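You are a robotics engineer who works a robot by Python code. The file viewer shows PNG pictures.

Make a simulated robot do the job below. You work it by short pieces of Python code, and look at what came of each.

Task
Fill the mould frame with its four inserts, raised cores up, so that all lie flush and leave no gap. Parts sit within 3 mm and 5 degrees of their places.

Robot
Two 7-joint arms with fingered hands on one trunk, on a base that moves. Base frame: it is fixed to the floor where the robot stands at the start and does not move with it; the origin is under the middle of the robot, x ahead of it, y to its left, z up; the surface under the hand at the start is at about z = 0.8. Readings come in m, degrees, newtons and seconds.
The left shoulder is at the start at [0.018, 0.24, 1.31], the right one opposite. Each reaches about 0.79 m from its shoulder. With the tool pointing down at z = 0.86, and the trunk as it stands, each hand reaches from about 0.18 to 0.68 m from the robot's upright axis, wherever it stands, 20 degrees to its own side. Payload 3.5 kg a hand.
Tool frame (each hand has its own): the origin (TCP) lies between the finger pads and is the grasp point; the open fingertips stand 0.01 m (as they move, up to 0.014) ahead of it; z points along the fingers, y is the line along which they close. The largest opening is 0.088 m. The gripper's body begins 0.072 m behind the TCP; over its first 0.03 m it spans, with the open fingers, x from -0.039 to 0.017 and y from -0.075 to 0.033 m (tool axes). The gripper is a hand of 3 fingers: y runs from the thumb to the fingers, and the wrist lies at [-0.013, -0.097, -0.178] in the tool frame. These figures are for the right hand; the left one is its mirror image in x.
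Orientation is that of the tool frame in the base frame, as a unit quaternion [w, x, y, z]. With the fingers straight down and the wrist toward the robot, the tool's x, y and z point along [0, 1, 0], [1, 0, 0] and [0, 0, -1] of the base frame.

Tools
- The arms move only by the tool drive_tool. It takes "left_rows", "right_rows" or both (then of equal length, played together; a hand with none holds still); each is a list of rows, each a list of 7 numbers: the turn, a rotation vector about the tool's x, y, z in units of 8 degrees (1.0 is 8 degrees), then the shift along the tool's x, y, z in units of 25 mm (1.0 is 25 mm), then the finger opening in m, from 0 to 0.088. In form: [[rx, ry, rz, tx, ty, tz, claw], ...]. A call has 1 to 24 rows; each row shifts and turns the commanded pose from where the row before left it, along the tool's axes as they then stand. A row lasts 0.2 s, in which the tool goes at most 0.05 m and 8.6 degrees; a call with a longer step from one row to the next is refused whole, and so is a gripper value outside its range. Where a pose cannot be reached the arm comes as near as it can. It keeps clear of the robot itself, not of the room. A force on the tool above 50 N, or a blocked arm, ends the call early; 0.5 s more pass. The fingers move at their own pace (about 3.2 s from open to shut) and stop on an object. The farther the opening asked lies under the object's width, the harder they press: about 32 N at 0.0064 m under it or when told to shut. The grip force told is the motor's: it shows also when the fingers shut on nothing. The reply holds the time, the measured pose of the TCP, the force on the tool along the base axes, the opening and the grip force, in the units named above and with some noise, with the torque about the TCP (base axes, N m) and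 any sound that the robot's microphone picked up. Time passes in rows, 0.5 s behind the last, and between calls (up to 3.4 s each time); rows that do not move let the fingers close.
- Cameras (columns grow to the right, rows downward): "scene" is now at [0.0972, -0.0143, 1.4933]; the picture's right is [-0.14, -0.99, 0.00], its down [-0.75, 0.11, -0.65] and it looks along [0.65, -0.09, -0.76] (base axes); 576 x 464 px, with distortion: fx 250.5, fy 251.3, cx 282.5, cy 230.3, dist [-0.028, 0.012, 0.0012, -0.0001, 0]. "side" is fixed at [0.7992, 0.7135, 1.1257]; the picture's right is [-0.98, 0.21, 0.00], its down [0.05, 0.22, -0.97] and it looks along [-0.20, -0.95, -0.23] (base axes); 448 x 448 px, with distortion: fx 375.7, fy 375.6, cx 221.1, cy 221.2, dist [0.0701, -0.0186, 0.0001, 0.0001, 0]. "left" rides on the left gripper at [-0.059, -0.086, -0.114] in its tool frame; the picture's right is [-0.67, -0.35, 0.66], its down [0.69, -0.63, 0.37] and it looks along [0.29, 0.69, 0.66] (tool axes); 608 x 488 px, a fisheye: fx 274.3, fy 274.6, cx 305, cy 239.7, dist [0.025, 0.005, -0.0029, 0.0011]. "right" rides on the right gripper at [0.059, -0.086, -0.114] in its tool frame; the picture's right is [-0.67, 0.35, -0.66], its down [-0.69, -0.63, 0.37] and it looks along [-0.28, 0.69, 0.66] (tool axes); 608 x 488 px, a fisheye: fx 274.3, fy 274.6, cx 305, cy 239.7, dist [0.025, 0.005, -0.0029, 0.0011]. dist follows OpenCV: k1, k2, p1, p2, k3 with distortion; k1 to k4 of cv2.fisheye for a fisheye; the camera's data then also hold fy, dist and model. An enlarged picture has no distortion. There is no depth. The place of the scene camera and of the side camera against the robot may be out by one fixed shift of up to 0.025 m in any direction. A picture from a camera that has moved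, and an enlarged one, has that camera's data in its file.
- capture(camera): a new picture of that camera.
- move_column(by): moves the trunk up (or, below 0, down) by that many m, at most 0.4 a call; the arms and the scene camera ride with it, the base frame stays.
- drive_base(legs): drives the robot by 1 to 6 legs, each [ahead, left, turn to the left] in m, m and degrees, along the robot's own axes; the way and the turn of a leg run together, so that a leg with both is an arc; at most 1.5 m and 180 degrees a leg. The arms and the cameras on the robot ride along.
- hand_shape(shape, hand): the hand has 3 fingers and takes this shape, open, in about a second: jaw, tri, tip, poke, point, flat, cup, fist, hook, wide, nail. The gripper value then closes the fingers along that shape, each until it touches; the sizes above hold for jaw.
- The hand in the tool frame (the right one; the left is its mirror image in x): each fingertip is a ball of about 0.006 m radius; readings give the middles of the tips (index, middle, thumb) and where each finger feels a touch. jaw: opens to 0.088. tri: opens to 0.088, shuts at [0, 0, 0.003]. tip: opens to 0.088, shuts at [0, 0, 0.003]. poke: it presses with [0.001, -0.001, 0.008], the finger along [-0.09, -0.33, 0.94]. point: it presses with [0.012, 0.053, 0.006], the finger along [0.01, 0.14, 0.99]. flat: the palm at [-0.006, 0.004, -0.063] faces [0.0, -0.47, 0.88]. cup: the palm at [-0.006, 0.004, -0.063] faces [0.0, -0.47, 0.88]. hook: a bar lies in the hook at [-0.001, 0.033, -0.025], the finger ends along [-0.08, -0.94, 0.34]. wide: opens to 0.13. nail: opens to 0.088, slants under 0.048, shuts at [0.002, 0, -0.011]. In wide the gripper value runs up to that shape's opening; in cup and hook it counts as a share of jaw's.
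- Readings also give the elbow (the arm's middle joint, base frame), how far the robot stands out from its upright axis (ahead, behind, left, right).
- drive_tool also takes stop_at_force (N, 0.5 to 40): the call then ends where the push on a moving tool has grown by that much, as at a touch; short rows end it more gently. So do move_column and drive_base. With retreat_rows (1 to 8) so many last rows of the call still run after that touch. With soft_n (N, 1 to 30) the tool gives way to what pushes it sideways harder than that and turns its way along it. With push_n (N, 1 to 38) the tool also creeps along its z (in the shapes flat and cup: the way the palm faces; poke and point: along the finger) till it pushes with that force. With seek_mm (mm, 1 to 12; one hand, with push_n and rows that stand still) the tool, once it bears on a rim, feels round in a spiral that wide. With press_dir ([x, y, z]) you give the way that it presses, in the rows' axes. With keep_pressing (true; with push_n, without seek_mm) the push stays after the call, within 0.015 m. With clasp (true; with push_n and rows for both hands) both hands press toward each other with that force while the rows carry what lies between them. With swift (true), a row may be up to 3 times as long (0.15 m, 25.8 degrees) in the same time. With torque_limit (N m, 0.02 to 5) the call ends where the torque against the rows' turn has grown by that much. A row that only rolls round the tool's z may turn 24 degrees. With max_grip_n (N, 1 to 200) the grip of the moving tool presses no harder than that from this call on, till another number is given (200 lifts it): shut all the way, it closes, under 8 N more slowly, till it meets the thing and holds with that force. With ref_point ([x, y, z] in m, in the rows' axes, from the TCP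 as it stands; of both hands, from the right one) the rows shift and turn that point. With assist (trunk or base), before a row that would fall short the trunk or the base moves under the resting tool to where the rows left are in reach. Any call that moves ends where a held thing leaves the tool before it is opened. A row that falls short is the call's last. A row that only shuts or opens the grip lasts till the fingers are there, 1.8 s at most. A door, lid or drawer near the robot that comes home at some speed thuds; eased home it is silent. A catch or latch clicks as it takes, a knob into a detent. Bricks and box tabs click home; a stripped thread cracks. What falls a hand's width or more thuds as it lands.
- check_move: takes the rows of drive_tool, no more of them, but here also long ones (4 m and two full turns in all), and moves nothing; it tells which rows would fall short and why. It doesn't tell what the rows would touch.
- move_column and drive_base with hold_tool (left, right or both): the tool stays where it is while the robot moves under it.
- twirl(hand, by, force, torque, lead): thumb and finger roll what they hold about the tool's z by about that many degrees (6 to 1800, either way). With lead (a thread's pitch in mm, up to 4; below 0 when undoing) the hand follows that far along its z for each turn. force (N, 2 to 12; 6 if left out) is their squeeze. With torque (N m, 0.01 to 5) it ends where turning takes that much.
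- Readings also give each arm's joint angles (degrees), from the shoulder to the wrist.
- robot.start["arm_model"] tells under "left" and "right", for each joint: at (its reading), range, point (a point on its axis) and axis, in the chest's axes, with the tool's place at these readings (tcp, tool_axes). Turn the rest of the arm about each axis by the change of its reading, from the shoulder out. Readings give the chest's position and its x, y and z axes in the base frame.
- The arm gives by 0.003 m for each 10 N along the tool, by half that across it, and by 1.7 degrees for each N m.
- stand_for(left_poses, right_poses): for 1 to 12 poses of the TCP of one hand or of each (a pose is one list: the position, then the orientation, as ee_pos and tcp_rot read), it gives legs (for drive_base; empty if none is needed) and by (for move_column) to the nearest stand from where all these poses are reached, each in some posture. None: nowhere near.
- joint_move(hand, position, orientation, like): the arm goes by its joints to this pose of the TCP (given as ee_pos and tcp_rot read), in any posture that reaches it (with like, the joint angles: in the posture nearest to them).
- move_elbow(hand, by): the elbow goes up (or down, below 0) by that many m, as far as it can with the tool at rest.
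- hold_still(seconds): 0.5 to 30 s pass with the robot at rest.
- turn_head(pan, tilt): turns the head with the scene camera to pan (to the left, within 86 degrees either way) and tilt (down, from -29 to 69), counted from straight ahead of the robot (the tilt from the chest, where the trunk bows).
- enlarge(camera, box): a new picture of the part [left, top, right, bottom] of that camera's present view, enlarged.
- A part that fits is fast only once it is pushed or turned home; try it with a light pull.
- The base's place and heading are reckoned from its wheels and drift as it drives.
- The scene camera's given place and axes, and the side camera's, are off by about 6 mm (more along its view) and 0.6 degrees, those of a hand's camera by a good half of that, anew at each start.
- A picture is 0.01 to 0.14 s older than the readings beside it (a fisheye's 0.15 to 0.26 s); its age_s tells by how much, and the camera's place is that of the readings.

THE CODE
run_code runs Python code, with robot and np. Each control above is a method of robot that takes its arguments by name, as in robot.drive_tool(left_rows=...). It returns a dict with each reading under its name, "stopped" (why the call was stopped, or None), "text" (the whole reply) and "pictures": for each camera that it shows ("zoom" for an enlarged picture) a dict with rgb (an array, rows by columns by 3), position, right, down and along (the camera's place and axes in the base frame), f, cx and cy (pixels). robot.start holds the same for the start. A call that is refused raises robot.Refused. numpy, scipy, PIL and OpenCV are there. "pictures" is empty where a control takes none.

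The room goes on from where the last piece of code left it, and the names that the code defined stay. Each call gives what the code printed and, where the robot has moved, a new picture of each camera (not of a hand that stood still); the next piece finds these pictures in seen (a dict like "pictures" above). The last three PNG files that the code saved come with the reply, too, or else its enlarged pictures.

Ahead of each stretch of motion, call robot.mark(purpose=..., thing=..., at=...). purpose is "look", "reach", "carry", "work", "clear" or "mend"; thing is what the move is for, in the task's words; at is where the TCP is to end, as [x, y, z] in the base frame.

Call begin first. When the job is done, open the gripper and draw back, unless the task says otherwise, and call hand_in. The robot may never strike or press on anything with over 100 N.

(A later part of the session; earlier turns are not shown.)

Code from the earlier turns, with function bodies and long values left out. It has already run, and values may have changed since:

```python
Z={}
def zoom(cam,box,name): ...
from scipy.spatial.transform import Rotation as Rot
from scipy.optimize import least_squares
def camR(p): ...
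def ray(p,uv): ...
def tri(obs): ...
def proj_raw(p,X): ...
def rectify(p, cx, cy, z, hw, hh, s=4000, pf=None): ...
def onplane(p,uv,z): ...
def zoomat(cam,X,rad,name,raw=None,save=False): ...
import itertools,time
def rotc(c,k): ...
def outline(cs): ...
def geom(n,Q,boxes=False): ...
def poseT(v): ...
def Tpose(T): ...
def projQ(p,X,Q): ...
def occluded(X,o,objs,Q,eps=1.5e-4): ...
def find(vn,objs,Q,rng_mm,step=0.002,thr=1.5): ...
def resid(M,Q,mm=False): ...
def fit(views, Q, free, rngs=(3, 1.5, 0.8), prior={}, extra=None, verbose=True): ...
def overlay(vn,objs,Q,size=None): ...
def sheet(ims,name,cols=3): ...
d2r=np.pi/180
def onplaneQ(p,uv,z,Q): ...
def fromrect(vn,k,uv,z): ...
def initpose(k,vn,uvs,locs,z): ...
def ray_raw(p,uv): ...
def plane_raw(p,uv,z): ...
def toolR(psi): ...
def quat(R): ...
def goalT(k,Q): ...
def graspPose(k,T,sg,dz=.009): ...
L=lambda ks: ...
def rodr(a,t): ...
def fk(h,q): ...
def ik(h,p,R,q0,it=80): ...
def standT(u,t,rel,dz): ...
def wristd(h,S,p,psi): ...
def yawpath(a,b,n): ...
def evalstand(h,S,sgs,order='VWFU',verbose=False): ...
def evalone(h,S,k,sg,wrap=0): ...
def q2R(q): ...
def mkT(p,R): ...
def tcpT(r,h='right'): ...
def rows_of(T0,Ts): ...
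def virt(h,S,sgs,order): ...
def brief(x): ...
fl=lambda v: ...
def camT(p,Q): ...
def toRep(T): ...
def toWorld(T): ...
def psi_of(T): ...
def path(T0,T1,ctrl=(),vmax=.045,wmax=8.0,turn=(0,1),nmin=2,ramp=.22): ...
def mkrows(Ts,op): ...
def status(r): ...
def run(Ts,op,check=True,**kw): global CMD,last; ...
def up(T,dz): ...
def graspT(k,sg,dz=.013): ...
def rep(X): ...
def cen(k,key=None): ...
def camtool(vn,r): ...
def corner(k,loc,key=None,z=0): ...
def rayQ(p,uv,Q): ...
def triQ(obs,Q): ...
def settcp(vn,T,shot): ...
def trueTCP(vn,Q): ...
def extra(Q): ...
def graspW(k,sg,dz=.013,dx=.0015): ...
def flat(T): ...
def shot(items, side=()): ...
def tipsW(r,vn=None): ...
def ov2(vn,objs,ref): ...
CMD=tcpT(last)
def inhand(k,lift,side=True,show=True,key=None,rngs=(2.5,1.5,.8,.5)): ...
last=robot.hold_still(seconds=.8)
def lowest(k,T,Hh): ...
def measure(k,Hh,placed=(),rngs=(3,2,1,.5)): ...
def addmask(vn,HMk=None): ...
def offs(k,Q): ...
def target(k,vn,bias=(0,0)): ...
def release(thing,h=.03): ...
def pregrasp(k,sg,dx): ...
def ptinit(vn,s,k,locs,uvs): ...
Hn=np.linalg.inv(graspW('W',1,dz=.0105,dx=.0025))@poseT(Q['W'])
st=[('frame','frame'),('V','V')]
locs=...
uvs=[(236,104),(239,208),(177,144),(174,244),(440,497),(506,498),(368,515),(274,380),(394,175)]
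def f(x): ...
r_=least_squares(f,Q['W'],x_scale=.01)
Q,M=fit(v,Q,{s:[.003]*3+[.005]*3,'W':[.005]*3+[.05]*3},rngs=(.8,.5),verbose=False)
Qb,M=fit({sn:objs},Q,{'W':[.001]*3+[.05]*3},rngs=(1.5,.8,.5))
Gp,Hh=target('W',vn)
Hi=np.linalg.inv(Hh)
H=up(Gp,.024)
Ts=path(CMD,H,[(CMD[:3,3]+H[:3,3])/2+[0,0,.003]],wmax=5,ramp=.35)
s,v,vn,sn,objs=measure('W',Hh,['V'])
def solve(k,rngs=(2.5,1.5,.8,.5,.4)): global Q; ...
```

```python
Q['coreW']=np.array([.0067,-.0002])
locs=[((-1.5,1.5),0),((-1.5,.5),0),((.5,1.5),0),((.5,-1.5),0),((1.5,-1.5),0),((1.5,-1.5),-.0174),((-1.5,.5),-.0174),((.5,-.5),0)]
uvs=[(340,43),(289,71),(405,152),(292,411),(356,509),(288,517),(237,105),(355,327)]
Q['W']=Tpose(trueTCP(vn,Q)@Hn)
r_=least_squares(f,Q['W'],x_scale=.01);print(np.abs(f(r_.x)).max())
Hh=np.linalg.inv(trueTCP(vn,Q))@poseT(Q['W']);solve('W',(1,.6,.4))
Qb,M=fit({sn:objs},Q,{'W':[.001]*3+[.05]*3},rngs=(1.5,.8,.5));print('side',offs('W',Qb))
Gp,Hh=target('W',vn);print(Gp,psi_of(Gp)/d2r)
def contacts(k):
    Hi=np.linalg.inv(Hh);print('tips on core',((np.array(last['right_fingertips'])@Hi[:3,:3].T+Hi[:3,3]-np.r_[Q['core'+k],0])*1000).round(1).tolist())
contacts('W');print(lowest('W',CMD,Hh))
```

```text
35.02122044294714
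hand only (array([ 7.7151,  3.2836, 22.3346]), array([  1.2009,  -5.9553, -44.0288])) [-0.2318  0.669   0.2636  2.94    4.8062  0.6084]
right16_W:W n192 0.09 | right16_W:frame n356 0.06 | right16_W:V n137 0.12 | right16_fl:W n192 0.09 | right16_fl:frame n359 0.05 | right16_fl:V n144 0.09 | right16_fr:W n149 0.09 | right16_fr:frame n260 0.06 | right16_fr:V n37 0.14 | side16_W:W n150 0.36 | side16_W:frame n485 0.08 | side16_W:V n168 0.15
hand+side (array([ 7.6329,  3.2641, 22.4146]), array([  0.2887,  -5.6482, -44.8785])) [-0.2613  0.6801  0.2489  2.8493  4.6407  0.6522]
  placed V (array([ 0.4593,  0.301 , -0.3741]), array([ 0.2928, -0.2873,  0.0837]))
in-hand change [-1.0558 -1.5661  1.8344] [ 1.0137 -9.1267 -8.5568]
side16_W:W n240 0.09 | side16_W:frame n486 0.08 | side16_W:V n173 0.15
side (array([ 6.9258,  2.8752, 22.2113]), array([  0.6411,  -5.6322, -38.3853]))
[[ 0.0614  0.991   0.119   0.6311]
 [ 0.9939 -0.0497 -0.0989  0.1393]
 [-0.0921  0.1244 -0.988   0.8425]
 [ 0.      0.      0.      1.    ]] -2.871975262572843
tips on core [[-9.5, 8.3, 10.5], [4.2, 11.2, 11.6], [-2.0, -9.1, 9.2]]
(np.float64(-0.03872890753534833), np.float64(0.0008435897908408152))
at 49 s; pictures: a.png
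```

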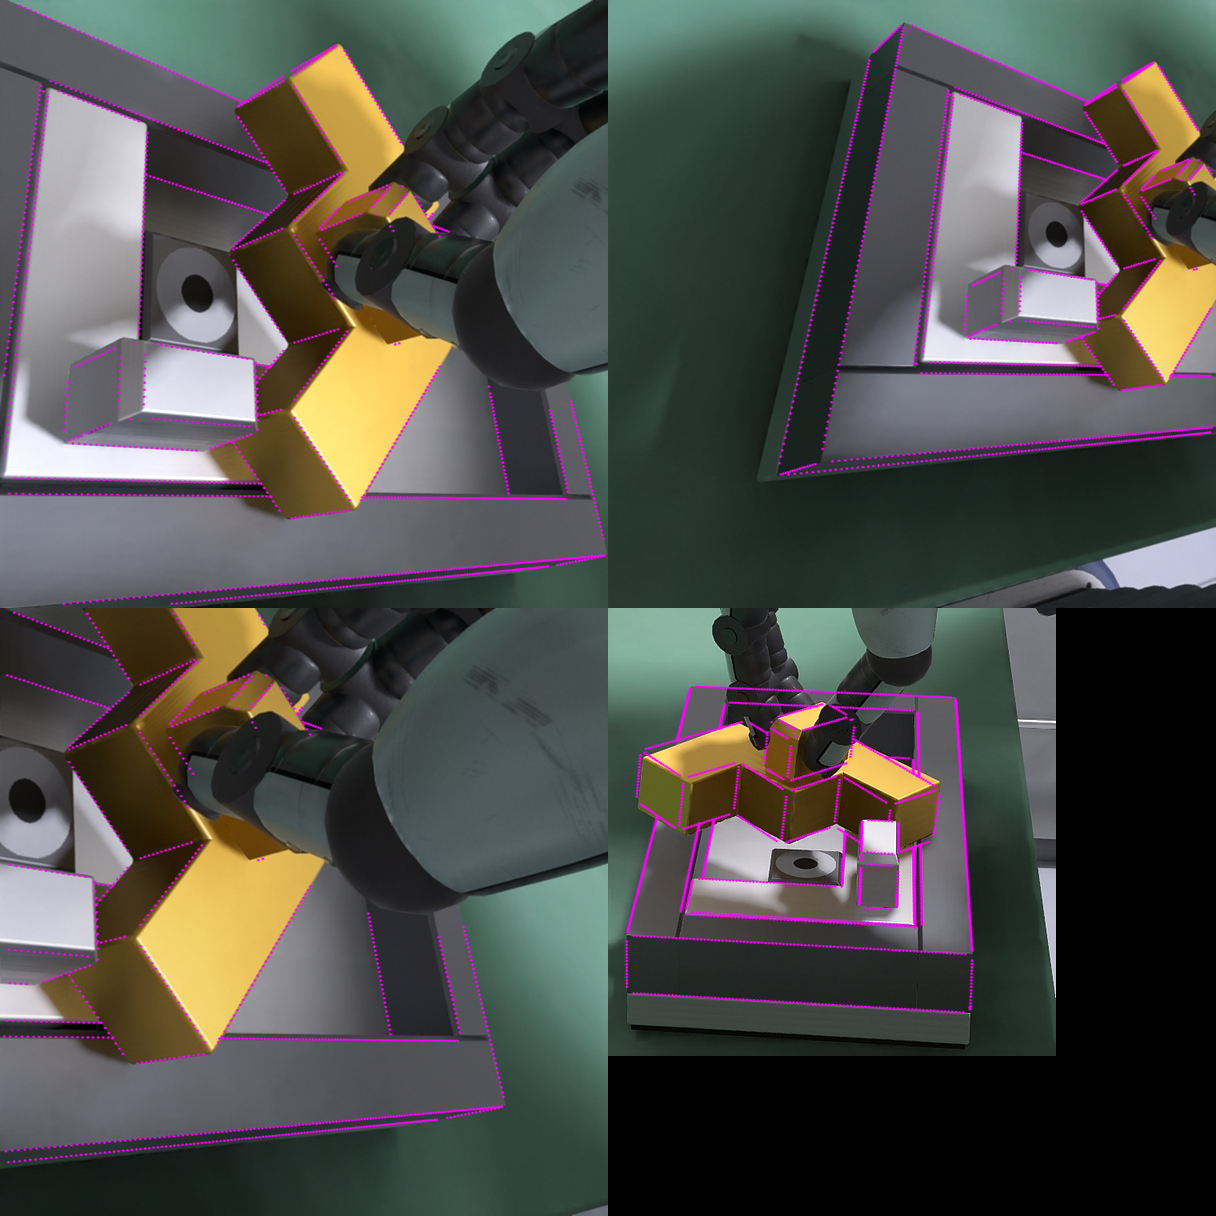

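```python
run([CMD]*4,0.,check=False,max_grip_n=14)
def guessH(k,Hh,r0,r1):
    # carry the in-hand pose along with the three fingertips
    A=np.array(r0['right_fingertips']);B=np.array(r1['right_fingertips']);R=Rot.align_vectors(B-B.mean(0),A-A.mean(0))[0].as_matrix()
    return mkT(B.mean(0)-R@A.mean(0),R)@Hh
s,v,vn,sn,objs=measure('W',Hn,['V'])
for x in v:addmask(x)
sheet([overlay(x,objs,Q) for x in [vn,sn]],'a.png',2)
```

```text
t 50.4 stopped None pos [0.636  0.1452 0.8627] psi -48.05 err mm [ 1.024   0.6883 -1.7942] deg [ 0.191   0.1901 -0.0676]
  F [0.5, -0.3, -3.2] M [0.02, 0.0, 0.01] open 0.0069 grip 14.4 tips [[0.0051, 0.0077, 0.0021], [-0.01, 0.0105, 0.0041], [-0.0053, -0.0107, 0.0018]] q [14.7, -8.6, 8.1, 82.6, 13.7, -159.2, 173.0] elbow [0.4507, -0.0299, 1.0255] chest [0.2238, -0.0974, 1.3076]
   {'right_mean force': [0.2, 0.01, -3.96], 'right_touch': [[0.0057, 0.0046, 0.0021], [-0.0096, 0.006, 0.0035], [-0.0047, -0.0074, 0.0019]], "right joints allow a turn about the tool's z of": [0.0, -360.0]}
at 50 s; pictures: scene, side, a.png
```

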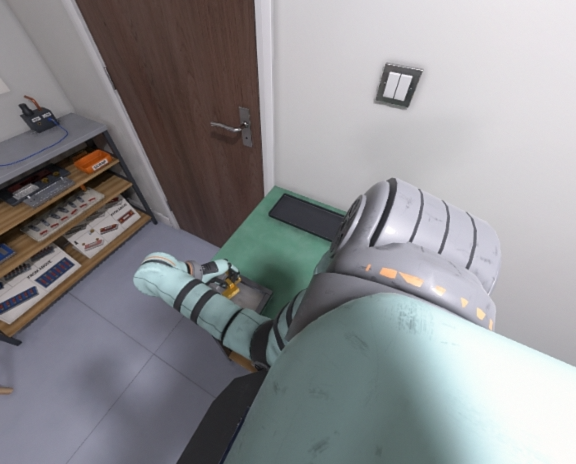

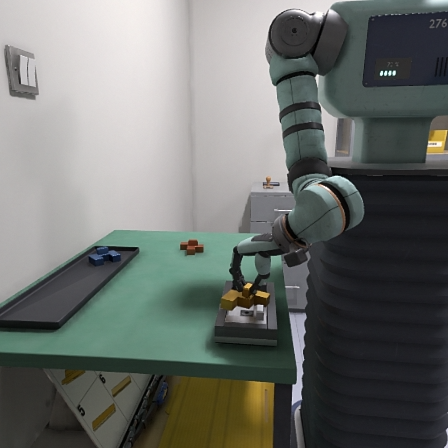

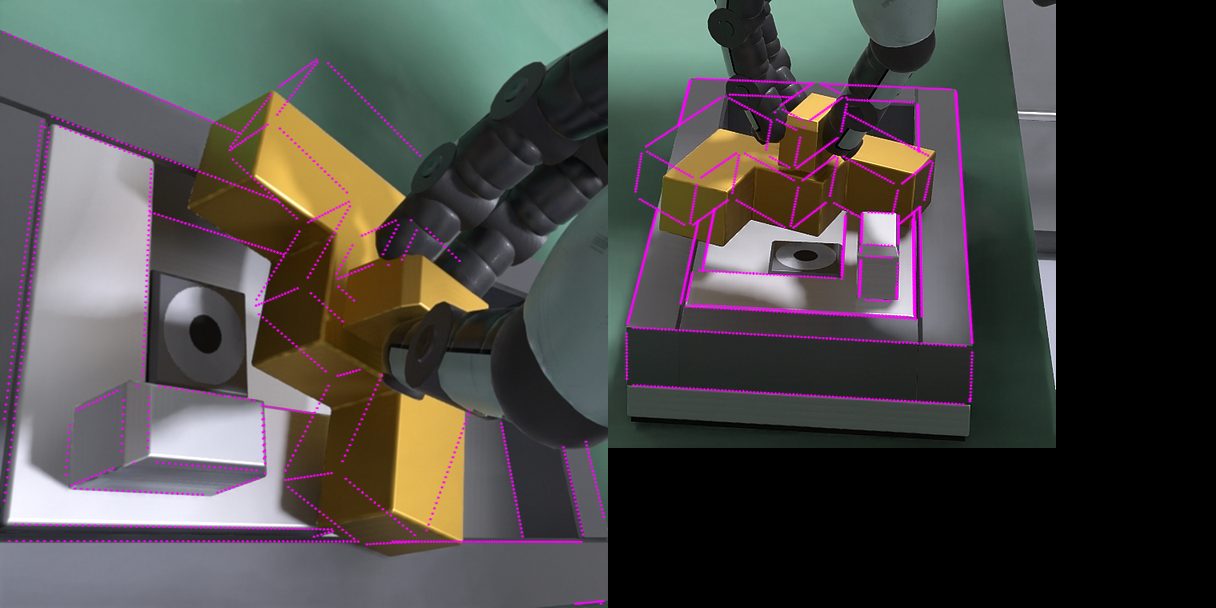

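```python
def multistart(k,vn,s,Hbase,yaws=(-24,-12,0,12,24,36)):
    best=None;Tt=trueTCP(vn,Q);mid=np.array(last['right_fingertips']);mid=(mid[0]+mid[1])/4+mid[2]/2
    for y in yaws:
      for tl in(0,8,-8):
        c=np.array([-.001,0,.003]);R=Rot.from_rotvec([-tl*d2r,0,0]).as_matrix()@Rot.from_rotvec([0,0,-y*d2r]).as_matrix()
        Q0=dict(Q);Q0[k]=Tpose(Tt@mkT(mid-R@c,R)@Hbase)
        Qx,M=fit({vn:[(k,k)]},Q0,{k:[.005]*3+[.15]*3},rngs=(5,3.5,2.5,1.5,1,.5),verbose=False)
        e=resid(M,Qx,True)[0];sc=((np.abs(e)<.2)*np.clip(M[0]['G']/8,0,1)).sum()
        if best is None or sc>best[0]:best=(sc,Qx)
    print('score',best[0]);return np.linalg.inv(Tt)@poseT(best[1][k])
def solve(k,Hbase,multi=True):
    global Q,Hh
    Q,M=fit({x:objs[1:] for x in v},Q,{s:[.003]*3+[.005]*3},rngs=(2.5,1.5,.8,.5),verbose=False)
    Hh=multistart(k,vn,s,Hbase) if multi else Hbase
    Q[k]=Tpose(trueTCP(vn,Q)@Hh)
    Qa,M=fit(v,Q,{s:[.003]*3+[.005]*3,k:[.005]*3+[.05]*3},rngs=(1,.6,.4),verbose=False);print('hand only',offs(k,Qa),Qa[s]*1000)
    Qb,M=fit({sn:objs},Qa,{k:[.001]*3+[.1]*3},rngs=(3,2,1.5,.8,.5),verbose=False);print('side only',offs(k,Qb))
    Q,M=fit({**v,sn:objs},Qa,{s:[.003]*3+[.005]*3,k:[.005]*3+[.05]*3,**{p:[.001,.001,.0005,.01,.002,.002] for p,_ in objs[2:]}},rngs=(.8,.5,.4,.4));print('hand+side',offs(k,Q),Q[s]*1000)
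    for p,_ in objs[2:]:print('  placed',p,offs(p,Q))
    Hh=np.linalg.inv(trueTCP(vn,Q))@poseT(Q[k]);dH=np.linalg.inv(Hbase)@Hh;print('in-hand change',dH[:3,3]*1000,Rot.from_matrix(dH[:3,:3]).as_rotvec()/d2r);contacts(k)
    sheet([overlay(x,objs,Q) for x in list(v)+[sn]],'a.png',2)
t0=time.time();solve('W',Hn);print(lowest('W',CMD,Hh),time.time()-t0)
```

```text
score 146.03132116711294
hand only (array([ 2.1   ,  1.7884, 21.1865]), array([  2.879 ,  -2.9217, -13.6256])) [0.3404 0.4108 0.1875 1.0889 2.4184 0.8837]
side only (array([ 3.2052,  1.6722, 20.8638]), array([  1.6252,  -3.578 , -18.4349]))
right17_W:W n198 0.09 | right17_W:frame n187 0.05 | right17_W:V n160 0.10 | right17_fl:W n183 0.10 | right17_fl:frame n339 0.06 | right17_fl:V n162 0.06 | right17_fr:W n164 0.10 | right17_fr:frame n240 0.06 | right17_fr:V n57 0.13 | side17_W:W n172 0.36 | side17_W:frame n500 0.09 | side17_W:V n179 0.18
hand+side (array([ 2.2473,  1.6478, 21.0333]), array([  2.4898,  -2.9302, -13.8803])) [0.537  0.3631 0.2357 1.4568 3.356  0.5159]
  placed V (array([ 0.5402,  0.3414, -0.3528]), array([ 0.2835, -0.2358,  0.1344]))
in-hand change [ 4.243  -3.7606 -2.9601] [-9.5668  9.0144 15.7215]
tips on core [[-11.1, 10.7, 12.5], [4.3, 9.4, 13.0], [-6.0, -9.7, 10.7]]
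(np.float64(-0.03804261804548759), np.float64(0.0004318797781434798)) 11.680713415145874
at 50 s; pictures: a.png
```

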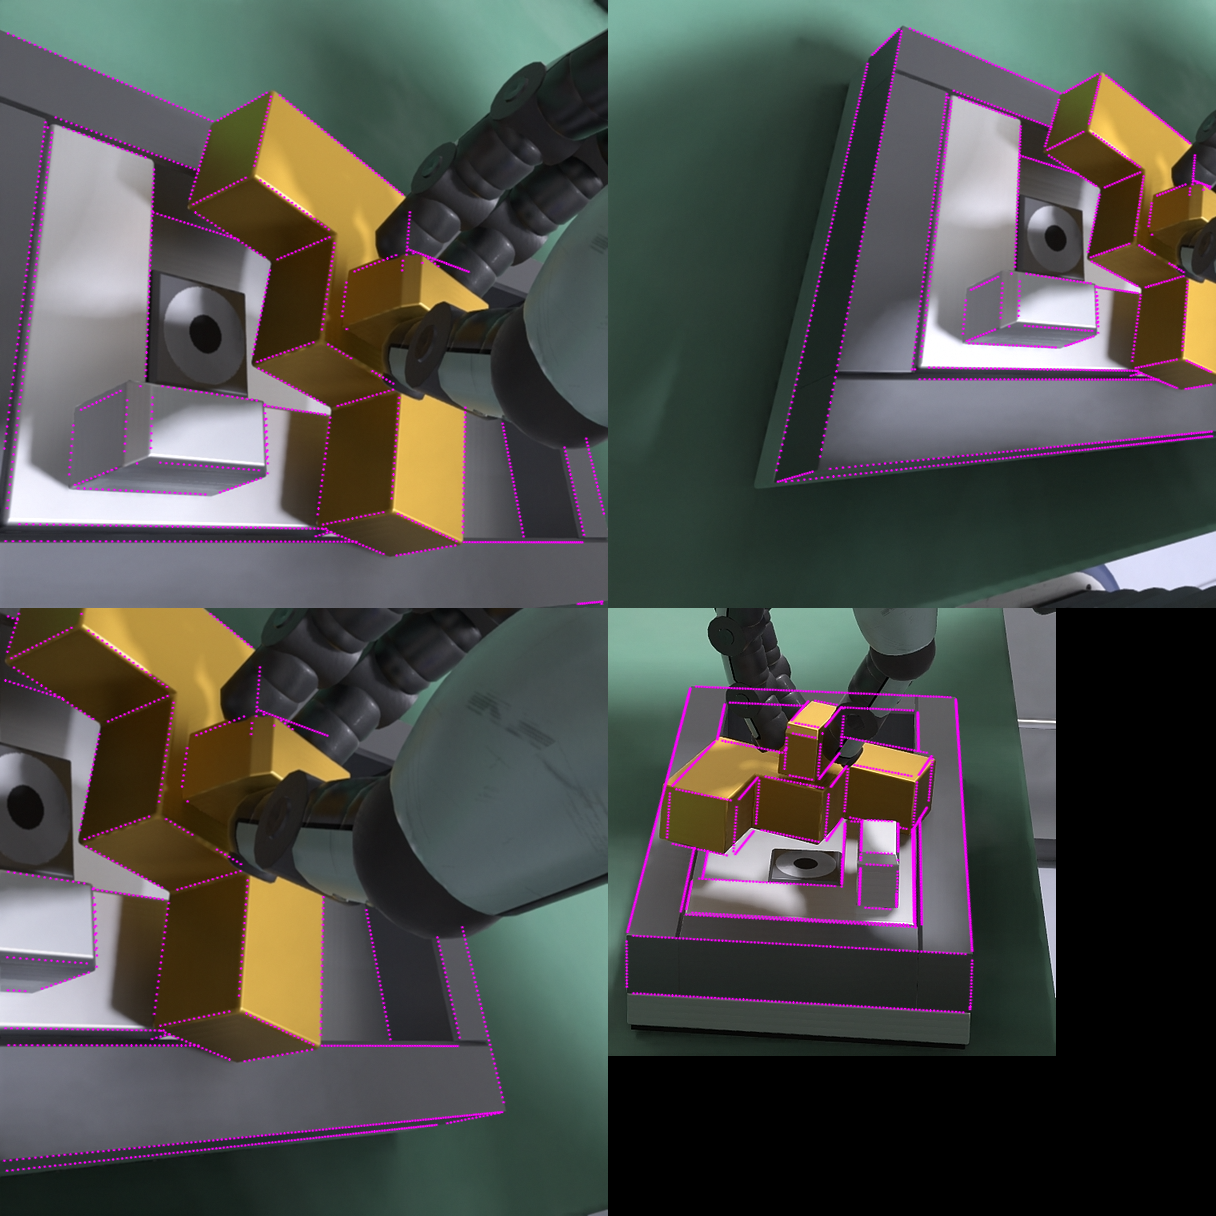

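```python
last=robot.hold_still(seconds=.7);status(last)
s,v,vn,sn,objs=measure('W',Hn,['V'])
for x in v:addmask(x)
solve('W',Hn);print(lowest('W',CMD,Hh))
```

```text
t 51.1 stopped None pos [0.6359 0.1452 0.8628] psi -47.93 err mm [ 0.924   0.6883 -1.6942] deg [0.0838 0.1628 0.0382]
  F [-0.5, 0.5, -4.2] M [0.04, 0.04, -0.03] open 0.0069 grip 14.2 tips [[0.006, 0.0081, 0.002], [-0.0089, 0.0097, 0.0044], [-0.0032, -0.0114, 0.0018]] q [14.7, -8.6, 8.1, 82.6, 13.8, -159.3, 172.9] elbow [0.4507, -0.0299, 1.0255] chest [0.2237, -0.0974, 1.3076]
   {'right_mean force': [-0.49, -0.21, -3.24], 'right_touch': [[0.0053, 0.0048, 0.0018], [-0.0085, 0.006, 0.0025], [-0.0022, -0.0073, 0.003]]}
score 144.9921426309158
hand only (array([ 4.2825,  2.6934, 20.5869]), array([  0.7091,  -3.2169, -23.6128])) [0.6715 0.2248 0.7038 2.8609 6.006  0.9999]
side only (array([ 4.2392,  2.7656, 20.5433]), array([  0.7166,  -3.5363, -23.8717]))
right18_W:W n204 0.10 | right18_W:frame n196 0.07 | right18_W:V n152 0.11 | right18_fl:W n198 0.10 | right18_fl:frame n343 0.06 | right18_fl:V n154 0.08 | right18_fr:W n160 0.11 | right18_fr:frame n247 0.06 | right18_fr:V n50 0.13 | side18_W:W n246 0.12 | side18_W:frame n476 0.09 | side18_W:V n173 0.17
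hand+side (array([ 4.2842,  2.6385, 20.5068]), array([  0.6846,  -3.4802, -23.6083])) [0.4249 0.3403 0.4384 1.5553 4.1549 1.0579]
  placed V (array([ 0.5399,  0.2899, -0.407 ]), array([ 0.2885, -0.289 ,  0.1558]))
in-hand change [ 1.7155 -2.9688 -3.6612] [-8.9758  6.3995  6.1421]
tips on core [[-10.9, 9.5, 13.3], [4.2, 9.7, 12.8], [-3.8, -10.8, 11.3]]
(np.float64(-0.03943736545215227), np.float64(0.0001447706023975752))
at 51 s; pictures: scene, side, a.png
```

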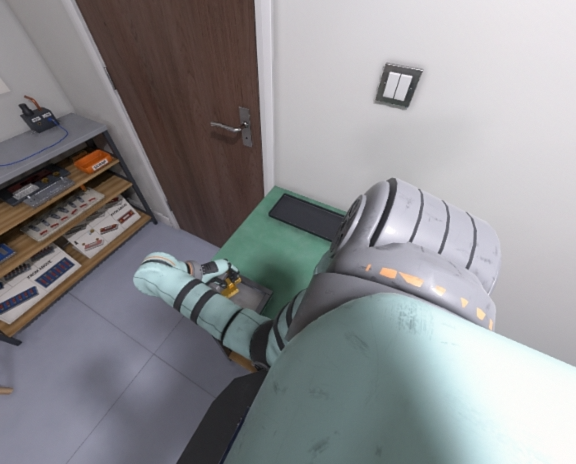

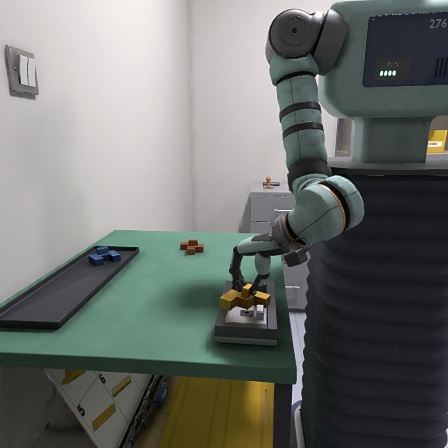

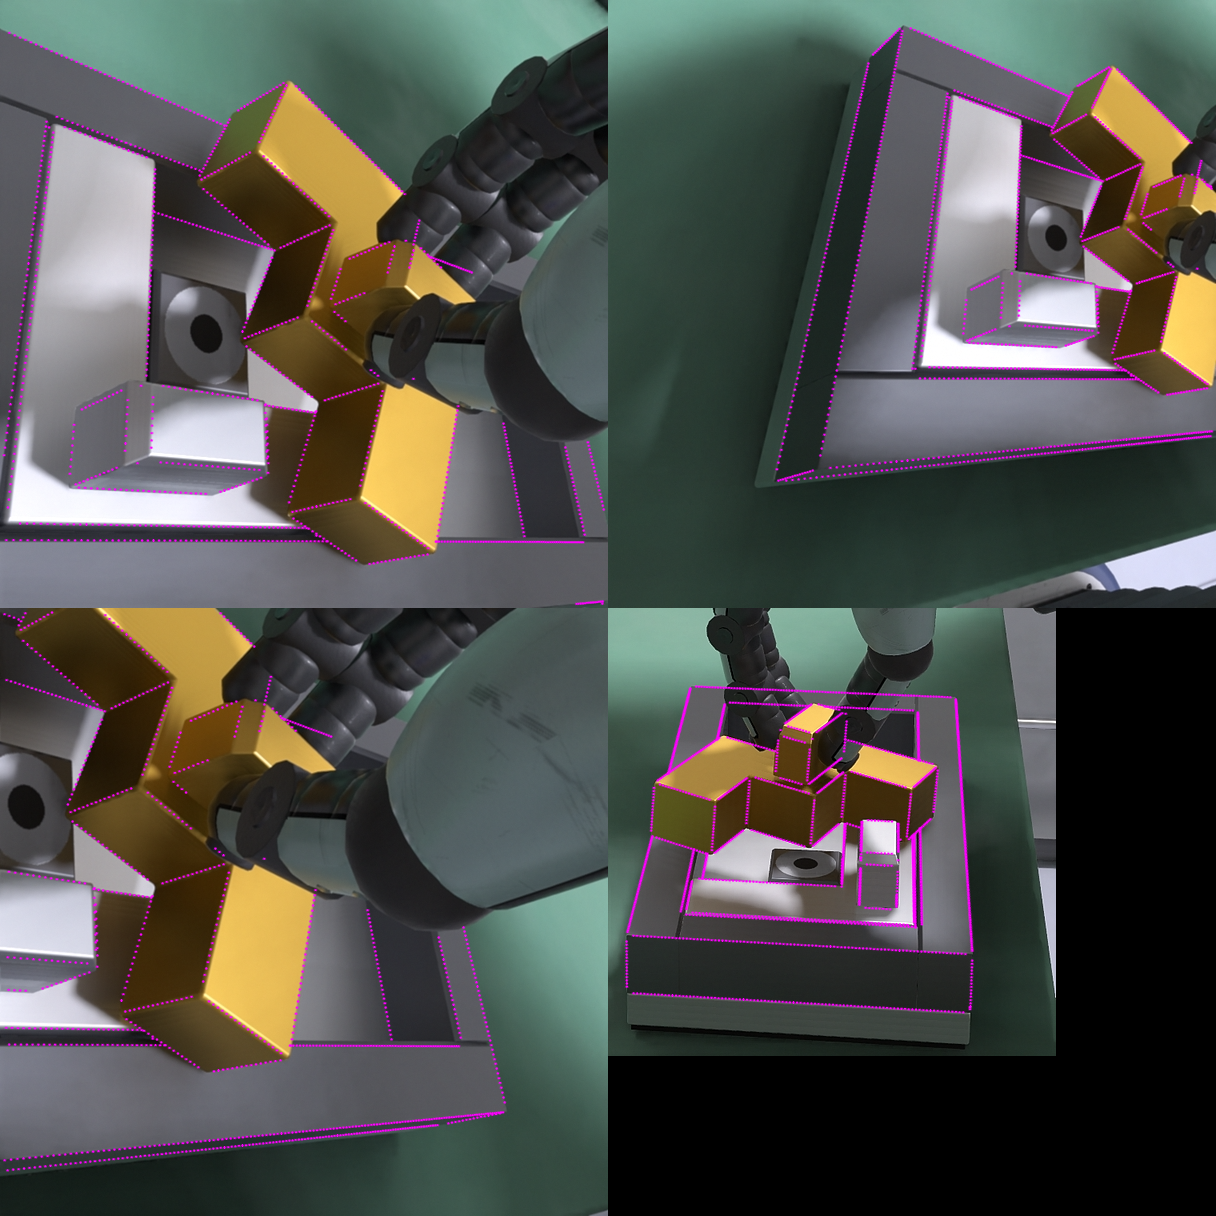

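```python
Wp=Q['W'].copy();Tb=poseT(Wp);bot=(Tb@[0,0,-.0176,1])[:3];Q['W']=np.r_[bot[:2],Q['frame'][2]+.0178,Wp[3],0,0]
Tt=trueTCP(vn,Q);G=CMD@np.linalg.inv(Tt)@graspW('W',1,dz=.0108,dx=.0015);G=mkT(G[:3,3]+[0,0,-.0006],toolR(psi_of(G)+1.5*d2r))
A=up(CMD,-.0035)
robot.mark(purpose='mend',thing='gold W insert',at=fl(G[:3,3]))
Ts=path(A,G,[(A[:3,3]+G[:3,3])/2+[0,0,.003]],wmax=5)
run([up(CMD,-.002),A,A,A]+Ts+[G]*2,[0,0,0,.022]+[.022]*(len(Ts)+2))
Hx=np.linalg.inv(toWorld(CMD))@poseT(Q['W'])
s,v,vn,sn,objs=measure('W',Hx,['V'])
for x in v:addmask(x)
solve('W',Hx);print(lowest('W',CMD,Hh))
```

```text
t 54.0 stopped None pos [0.6345 0.1402 0.8577] psi -40.61 err mm [ 1.0505 -0.6624  0.2393] deg [-0.2     0.16   -0.1507]
  F [0.4, -0.6, 2.5] M [-0.02, -0.03, -0.02] open 0.0222 grip 0.0 tips [[0.0054, 0.0176, 0.0028], [-0.01, 0.0169, 0.0041], [0.0, -0.0185, 0.0017]] q [5.7, -2.2, 0.6, 96.4, 21.6, -148.5, 163.0] elbow [0.4694, -0.0795, 1.0133] chest [0.223, -0.0986, 1.3091]
   {'right_mean force': [-0.09, -0.35, 1.93], 'right_touch': [[0.0082, 0.0173, 0.0103], None, None], "right joints allow a turn about the tool's z of": [10.0, -360.0]}
score 150.33926365406415
hand only (array([ 3.462 ,  3.027 , 17.2373]), array([ -0.2532,  -0.5684, -29.828 ])) [ -0.4771   1.1442  -1.4673 -11.9035  -5.4512  -4.5335]
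side only (array([ 3.2528,  2.5823, 17.6187]), array([ -0.1726,   0.2304, -29.8584]))
right19_W:W n204 0.09 | right19_W:frame n200 0.09 | right19_W:V n144 0.13 | right19_fl:W n211 0.10 | right19_fl:frame n343 0.10 | right19_fl:V n158 0.13 | right19_fr:W n157 0.10 | right19_fr:frame n226 0.10 | right19_fr:V n24 0.16 | side19_W:W n251 0.12 | side19_W:frame n483 0.09 | side19_W:V n160 0.22
hand+side (array([ 3.2222,  3.3106, 17.8955]), array([ -0.1294,   0.243 , -30.0142])) [ 0.1097  0.4308 -0.3221 -5.908  -0.0988 -3.8753]
  placed V (array([ 0.4741,  0.6938, -0.3529]), array([ 0.1567, -0.3332, -0.0674]))
in-hand change [-0.6993 -1.2865 -0.1696] [-0.4526  0.0602 -6.1755]
tips on core [[-8.2, 18.9, 7.6], [7.2, 20.2, 6.3], [2.0, -16.2, 8.4]]
(np.float64(-0.041025605682307884), np.float64(-4.8124169832991504e-05))
at 54 s; pictures: scene, right, side, a.png
```

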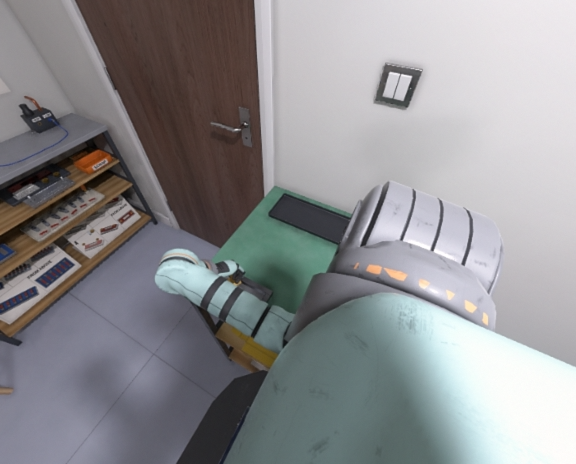

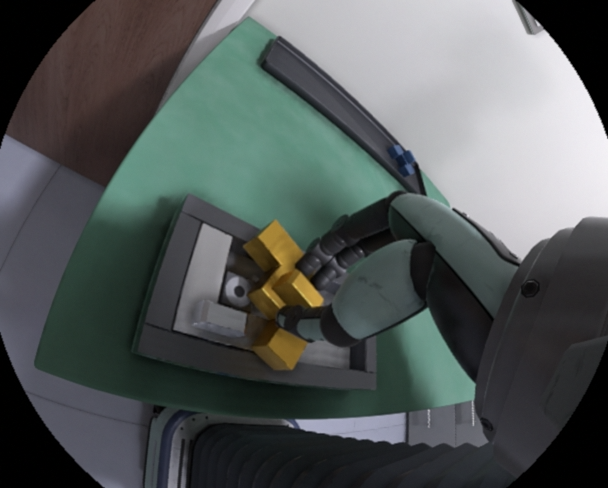

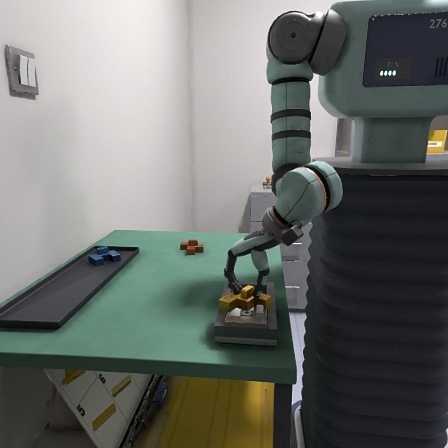

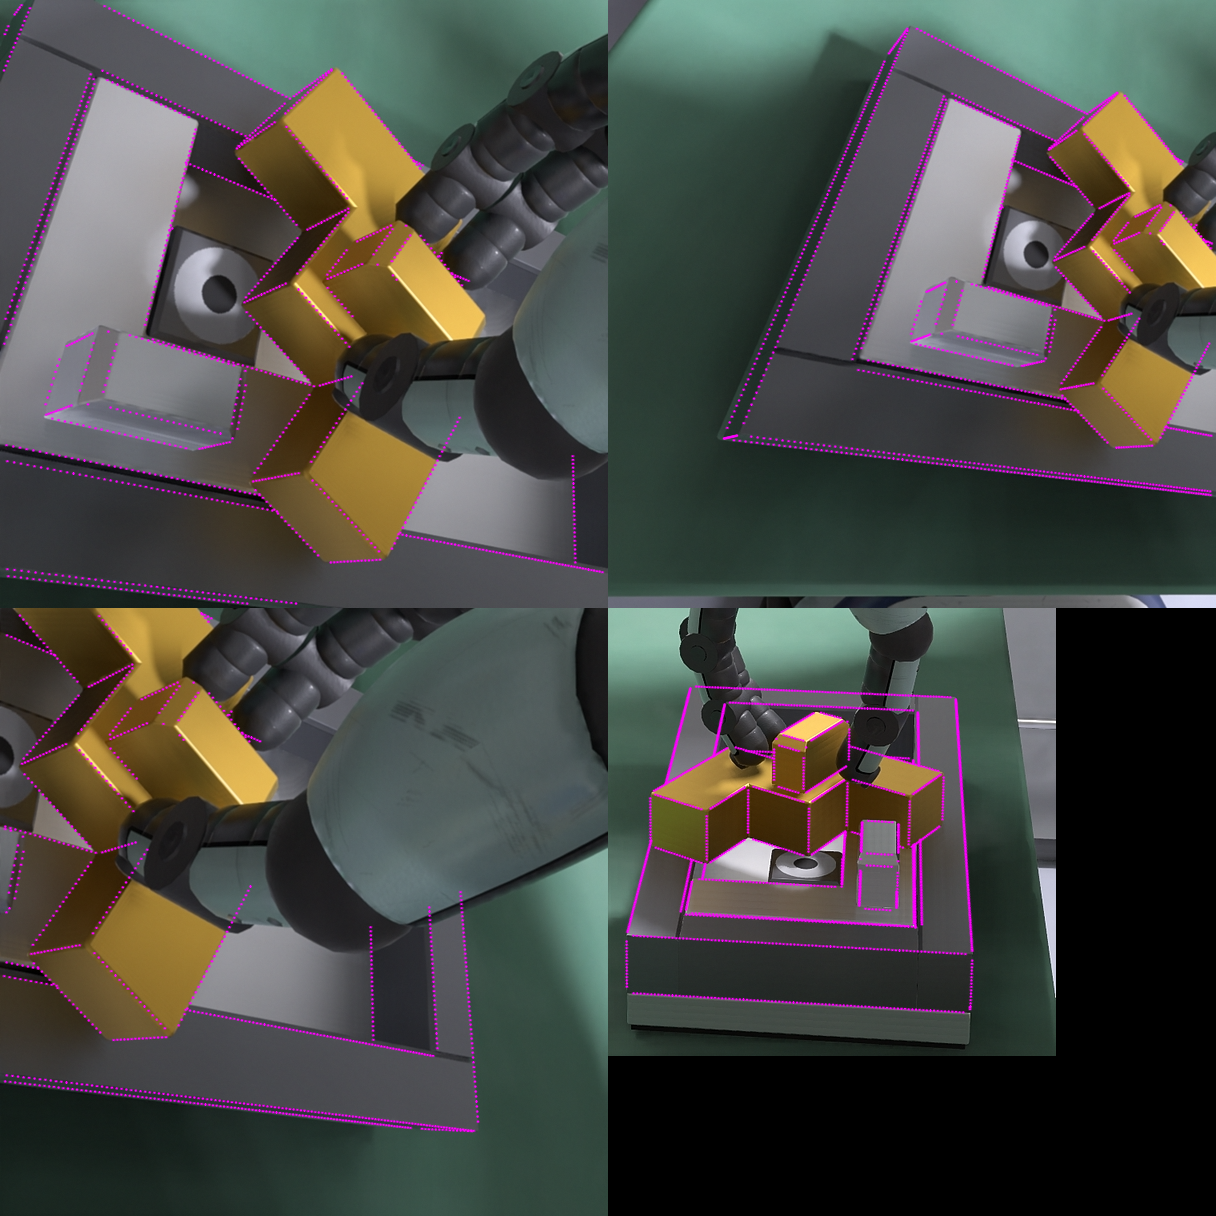

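```python
Tt=trueTCP(vn,Q);G=CMD@np.linalg.inv(Tt)@graspW('W',1,dz=.0105,dx=.0015);G=mkT(G[:3,3],toolR(psi_of(G)+2*d2r));G[:3,3]+=G[:3,1]*.0006;print((G-CMD)[:3,3]*1000,psi_of(G)/d2r)
Ts=path(CMD,G,wmax=5)
run(Ts+[G]*3,[.022]*len(Ts)+[0]*3,max_grip_n=14)
Hx=np.linalg.inv(toWorld(CMD))@poseT(Q['W'])
s,v,vn,sn,objs=measure('W',Hx,['V'])
for x in v:addmask(x)
solve('W',Hx);print(lowest('W',CMD,Hh))
```

```text
[-0.2476  1.8323  0.2904] -46.07374137153257
t 56.3 stopped None pos [0.6331 0.1416 0.8576] psi -45.95 err mm [-0.1019 -1.0947 -0.1511] deg [-0.0857  0.2126  0.1234]
  F [0.1, -2.2, 1.9] M [0.0, -0.06, -0.03] open 0.0089 grip 13.9 tips [[0.0054, 0.0091, 0.0027], [-0.0091, 0.0086, 0.0027], [0.0, -0.0112, 0.0019]] q [7.6, -3.5, 2.9, 94.4, 24.0, -152.4, 169.5] elbow [0.462, -0.07, 1.0123] chest [0.2233, -0.0987, 1.3088]
   {'right_mean force': [0.63, -1.03, 1.86], 'right_touch': [[0.0061, 0.0061, 0.0053], [-0.0089, 0.0043, 0.0029], [0.0002, -0.0079, 0.0018]], "right joints allow a turn about the tool's z of": [10.0, -360.0]}
score 155.046073203095
hand only (array([ 3.2585,  3.275 , 17.8101]), array([  0.1332,   0.728 , -30.2076])) [-0.3013  0.2313 -0.7484 -4.6097  1.3094  1.8324]
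side only (array([ 3.248 ,  2.6552, 17.6593]), array([ -0.2029,   0.3435, -30.2123]))
right20_W:W n203 0.08 | right20_W:frame n303 0.04 | right20_W:V n161 0.10 | right20_fl:W n210 0.11 | right20_fl:frame n339 0.06 | right20_fl:V n161 0.14 | right20_fr:W n164 0.10 | right20_fr:frame n215 0.05 | right20_fr:V n25 0.15 | side20_W:W n248 0.12 | side20_W:frame n488 0.09 | side20_W:V n164 0.20
hand+side (array([ 3.2236,  3.2886, 17.8983]), array([  0.0174,   0.4972, -30.1847])) [-0.4409  0.293  -0.789  -5.0258  0.4798  1.9196]
  placed V (array([ 0.3928,  0.6719, -0.1938]), array([ 0.0234, -0.3331, -0.1335]))
in-hand change [-0.3717  0.0844  0.2854] [-0.4779  0.2878 -0.2783]
tips on core [[-7.4, 9.3, 7.4], [7.1, 9.4, 7.4], [-1.1, -10.8, 7.9]]
(np.float64(-0.04103771243790898), np.float64(0.00036397486620346267))
at 56 s; pictures: scene, right, side, a.png
```

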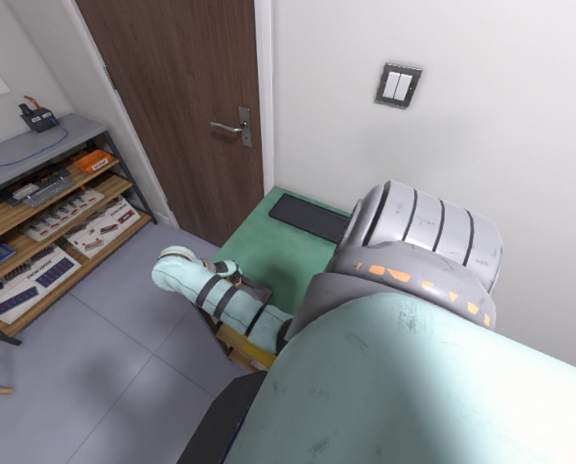

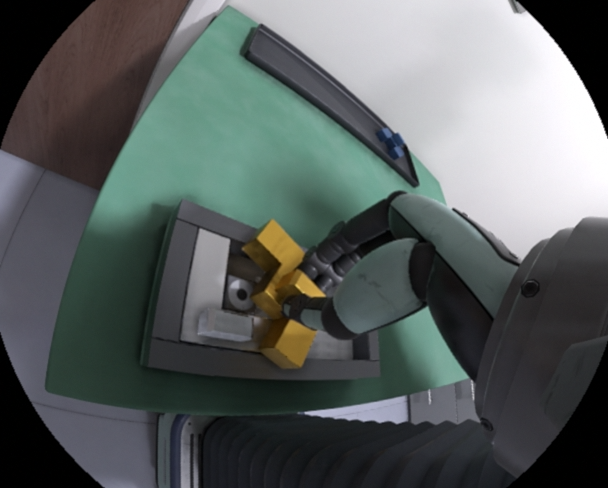

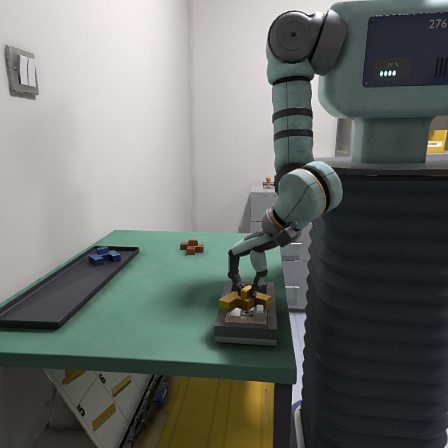

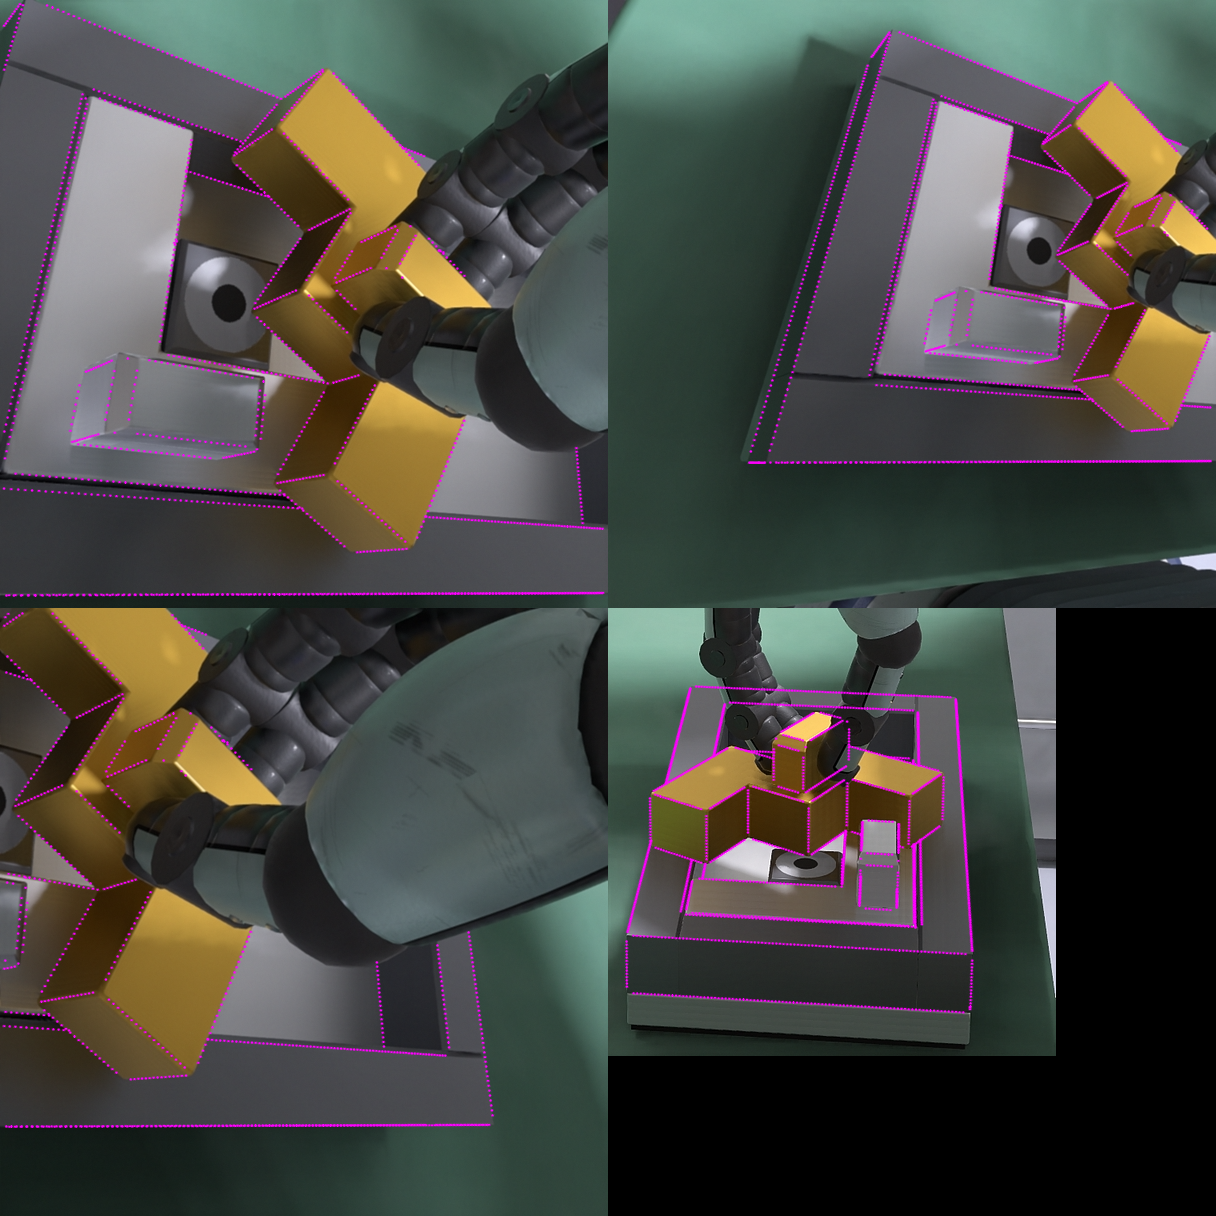

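```python
Gp,Hh=target('W',vn);H=up(Gp,.0255)
robot.mark(purpose='carry',thing='gold W insert',at=fl(Gp[:3,3]))
A=up(CMD,.005);Ts=[up(CMD,.002),A]+path(A,H,wmax=6,ramp=.35)
run(Ts+[H]*3,0.)
s,v,vn,sn,objs=measure('W',Hh,['V'])
for x in v:addmask(x)
solve('W',Hh);print(lowest('W',CMD,Hh))
```

```text
t 59.0 stopped None pos [0.6316 0.1395 0.8636] psi -16.1 err mm [ 0.2679  0.2045 -1.7259] deg [-0.2753  0.2705 -0.2097]
  F [0.5, 0.8, -3.7] M [0.01, 0.03, -0.01] open 0.0079 grip 14.3 tips [[0.0061, 0.0085, 0.0024], [-0.0091, 0.0086, 0.0027], [0.0, -0.0112, 0.0019]] q [-0.4, 11.5, -14.1, 106.1, 26.0, -139.0, 147.7] elbow [0.524, -0.1335, 1.011] chest [0.2242, -0.0984, 1.3077]
   {'right_mean force': [0.16, -0.09, -3.86], 'right_touch': [[0.0065, 0.0051, 0.0033], [-0.009, 0.0056, 0.0034], [0.0009, -0.0073, 0.0029]], "right joints allow a turn about the tool's z of": [30.0, -360.0]}
score 161.23239707255192
hand only (array([-1.9697,  0.1107, 23.0258]), array([-0.8717,  4.3578,  0.3555])) [ 0.4858  0.6161 -2.2453 -6.8666  3.3036 -2.8689]
side only (array([-1.8781,  0.3521, 23.2349]), array([-0.6408,  4.0305,  1.0103]))
right21_W:W n208 0.08 | right21_W:frame n233 0.04 | right21_W:V n172 0.13 | right21_fl:W n201 0.08 | right21_fl:frame n294 0.05 | right21_fl:V n177 0.12 | right21_fr:W n119 0.07 | right21_fr:frame n286 0.04 | right21_fr:V n54 0.15 | side21_W:W n260 0.15 | side21_W:frame n545 0.09 | side21_W:V n174 0.21
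hand+side (array([-1.9523,  0.0156, 23.0709]), array([-0.7654,  4.2206,  0.5635])) [ 0.4301  0.2824 -2.0087 -5.2975  3.6942 -2.1736]
  placed V (array([ 0.355 ,  0.3972, -0.2009]), array([-0.2029, -0.3691, -0.2071]))
in-hand change [-0.3335 -0.8523 -0.904 ] [-4.0494 -0.7023  0.7999]
tips on core [[-7.5, 8.9, 9.2], [7.7, 9.5, 8.8], [-0.8, -10.6, 8.0]]
(np.float64(-0.03418588925485912), np.float64(0.004946373614623169))
at 59 s; pictures: scene, right, side, a.png
```

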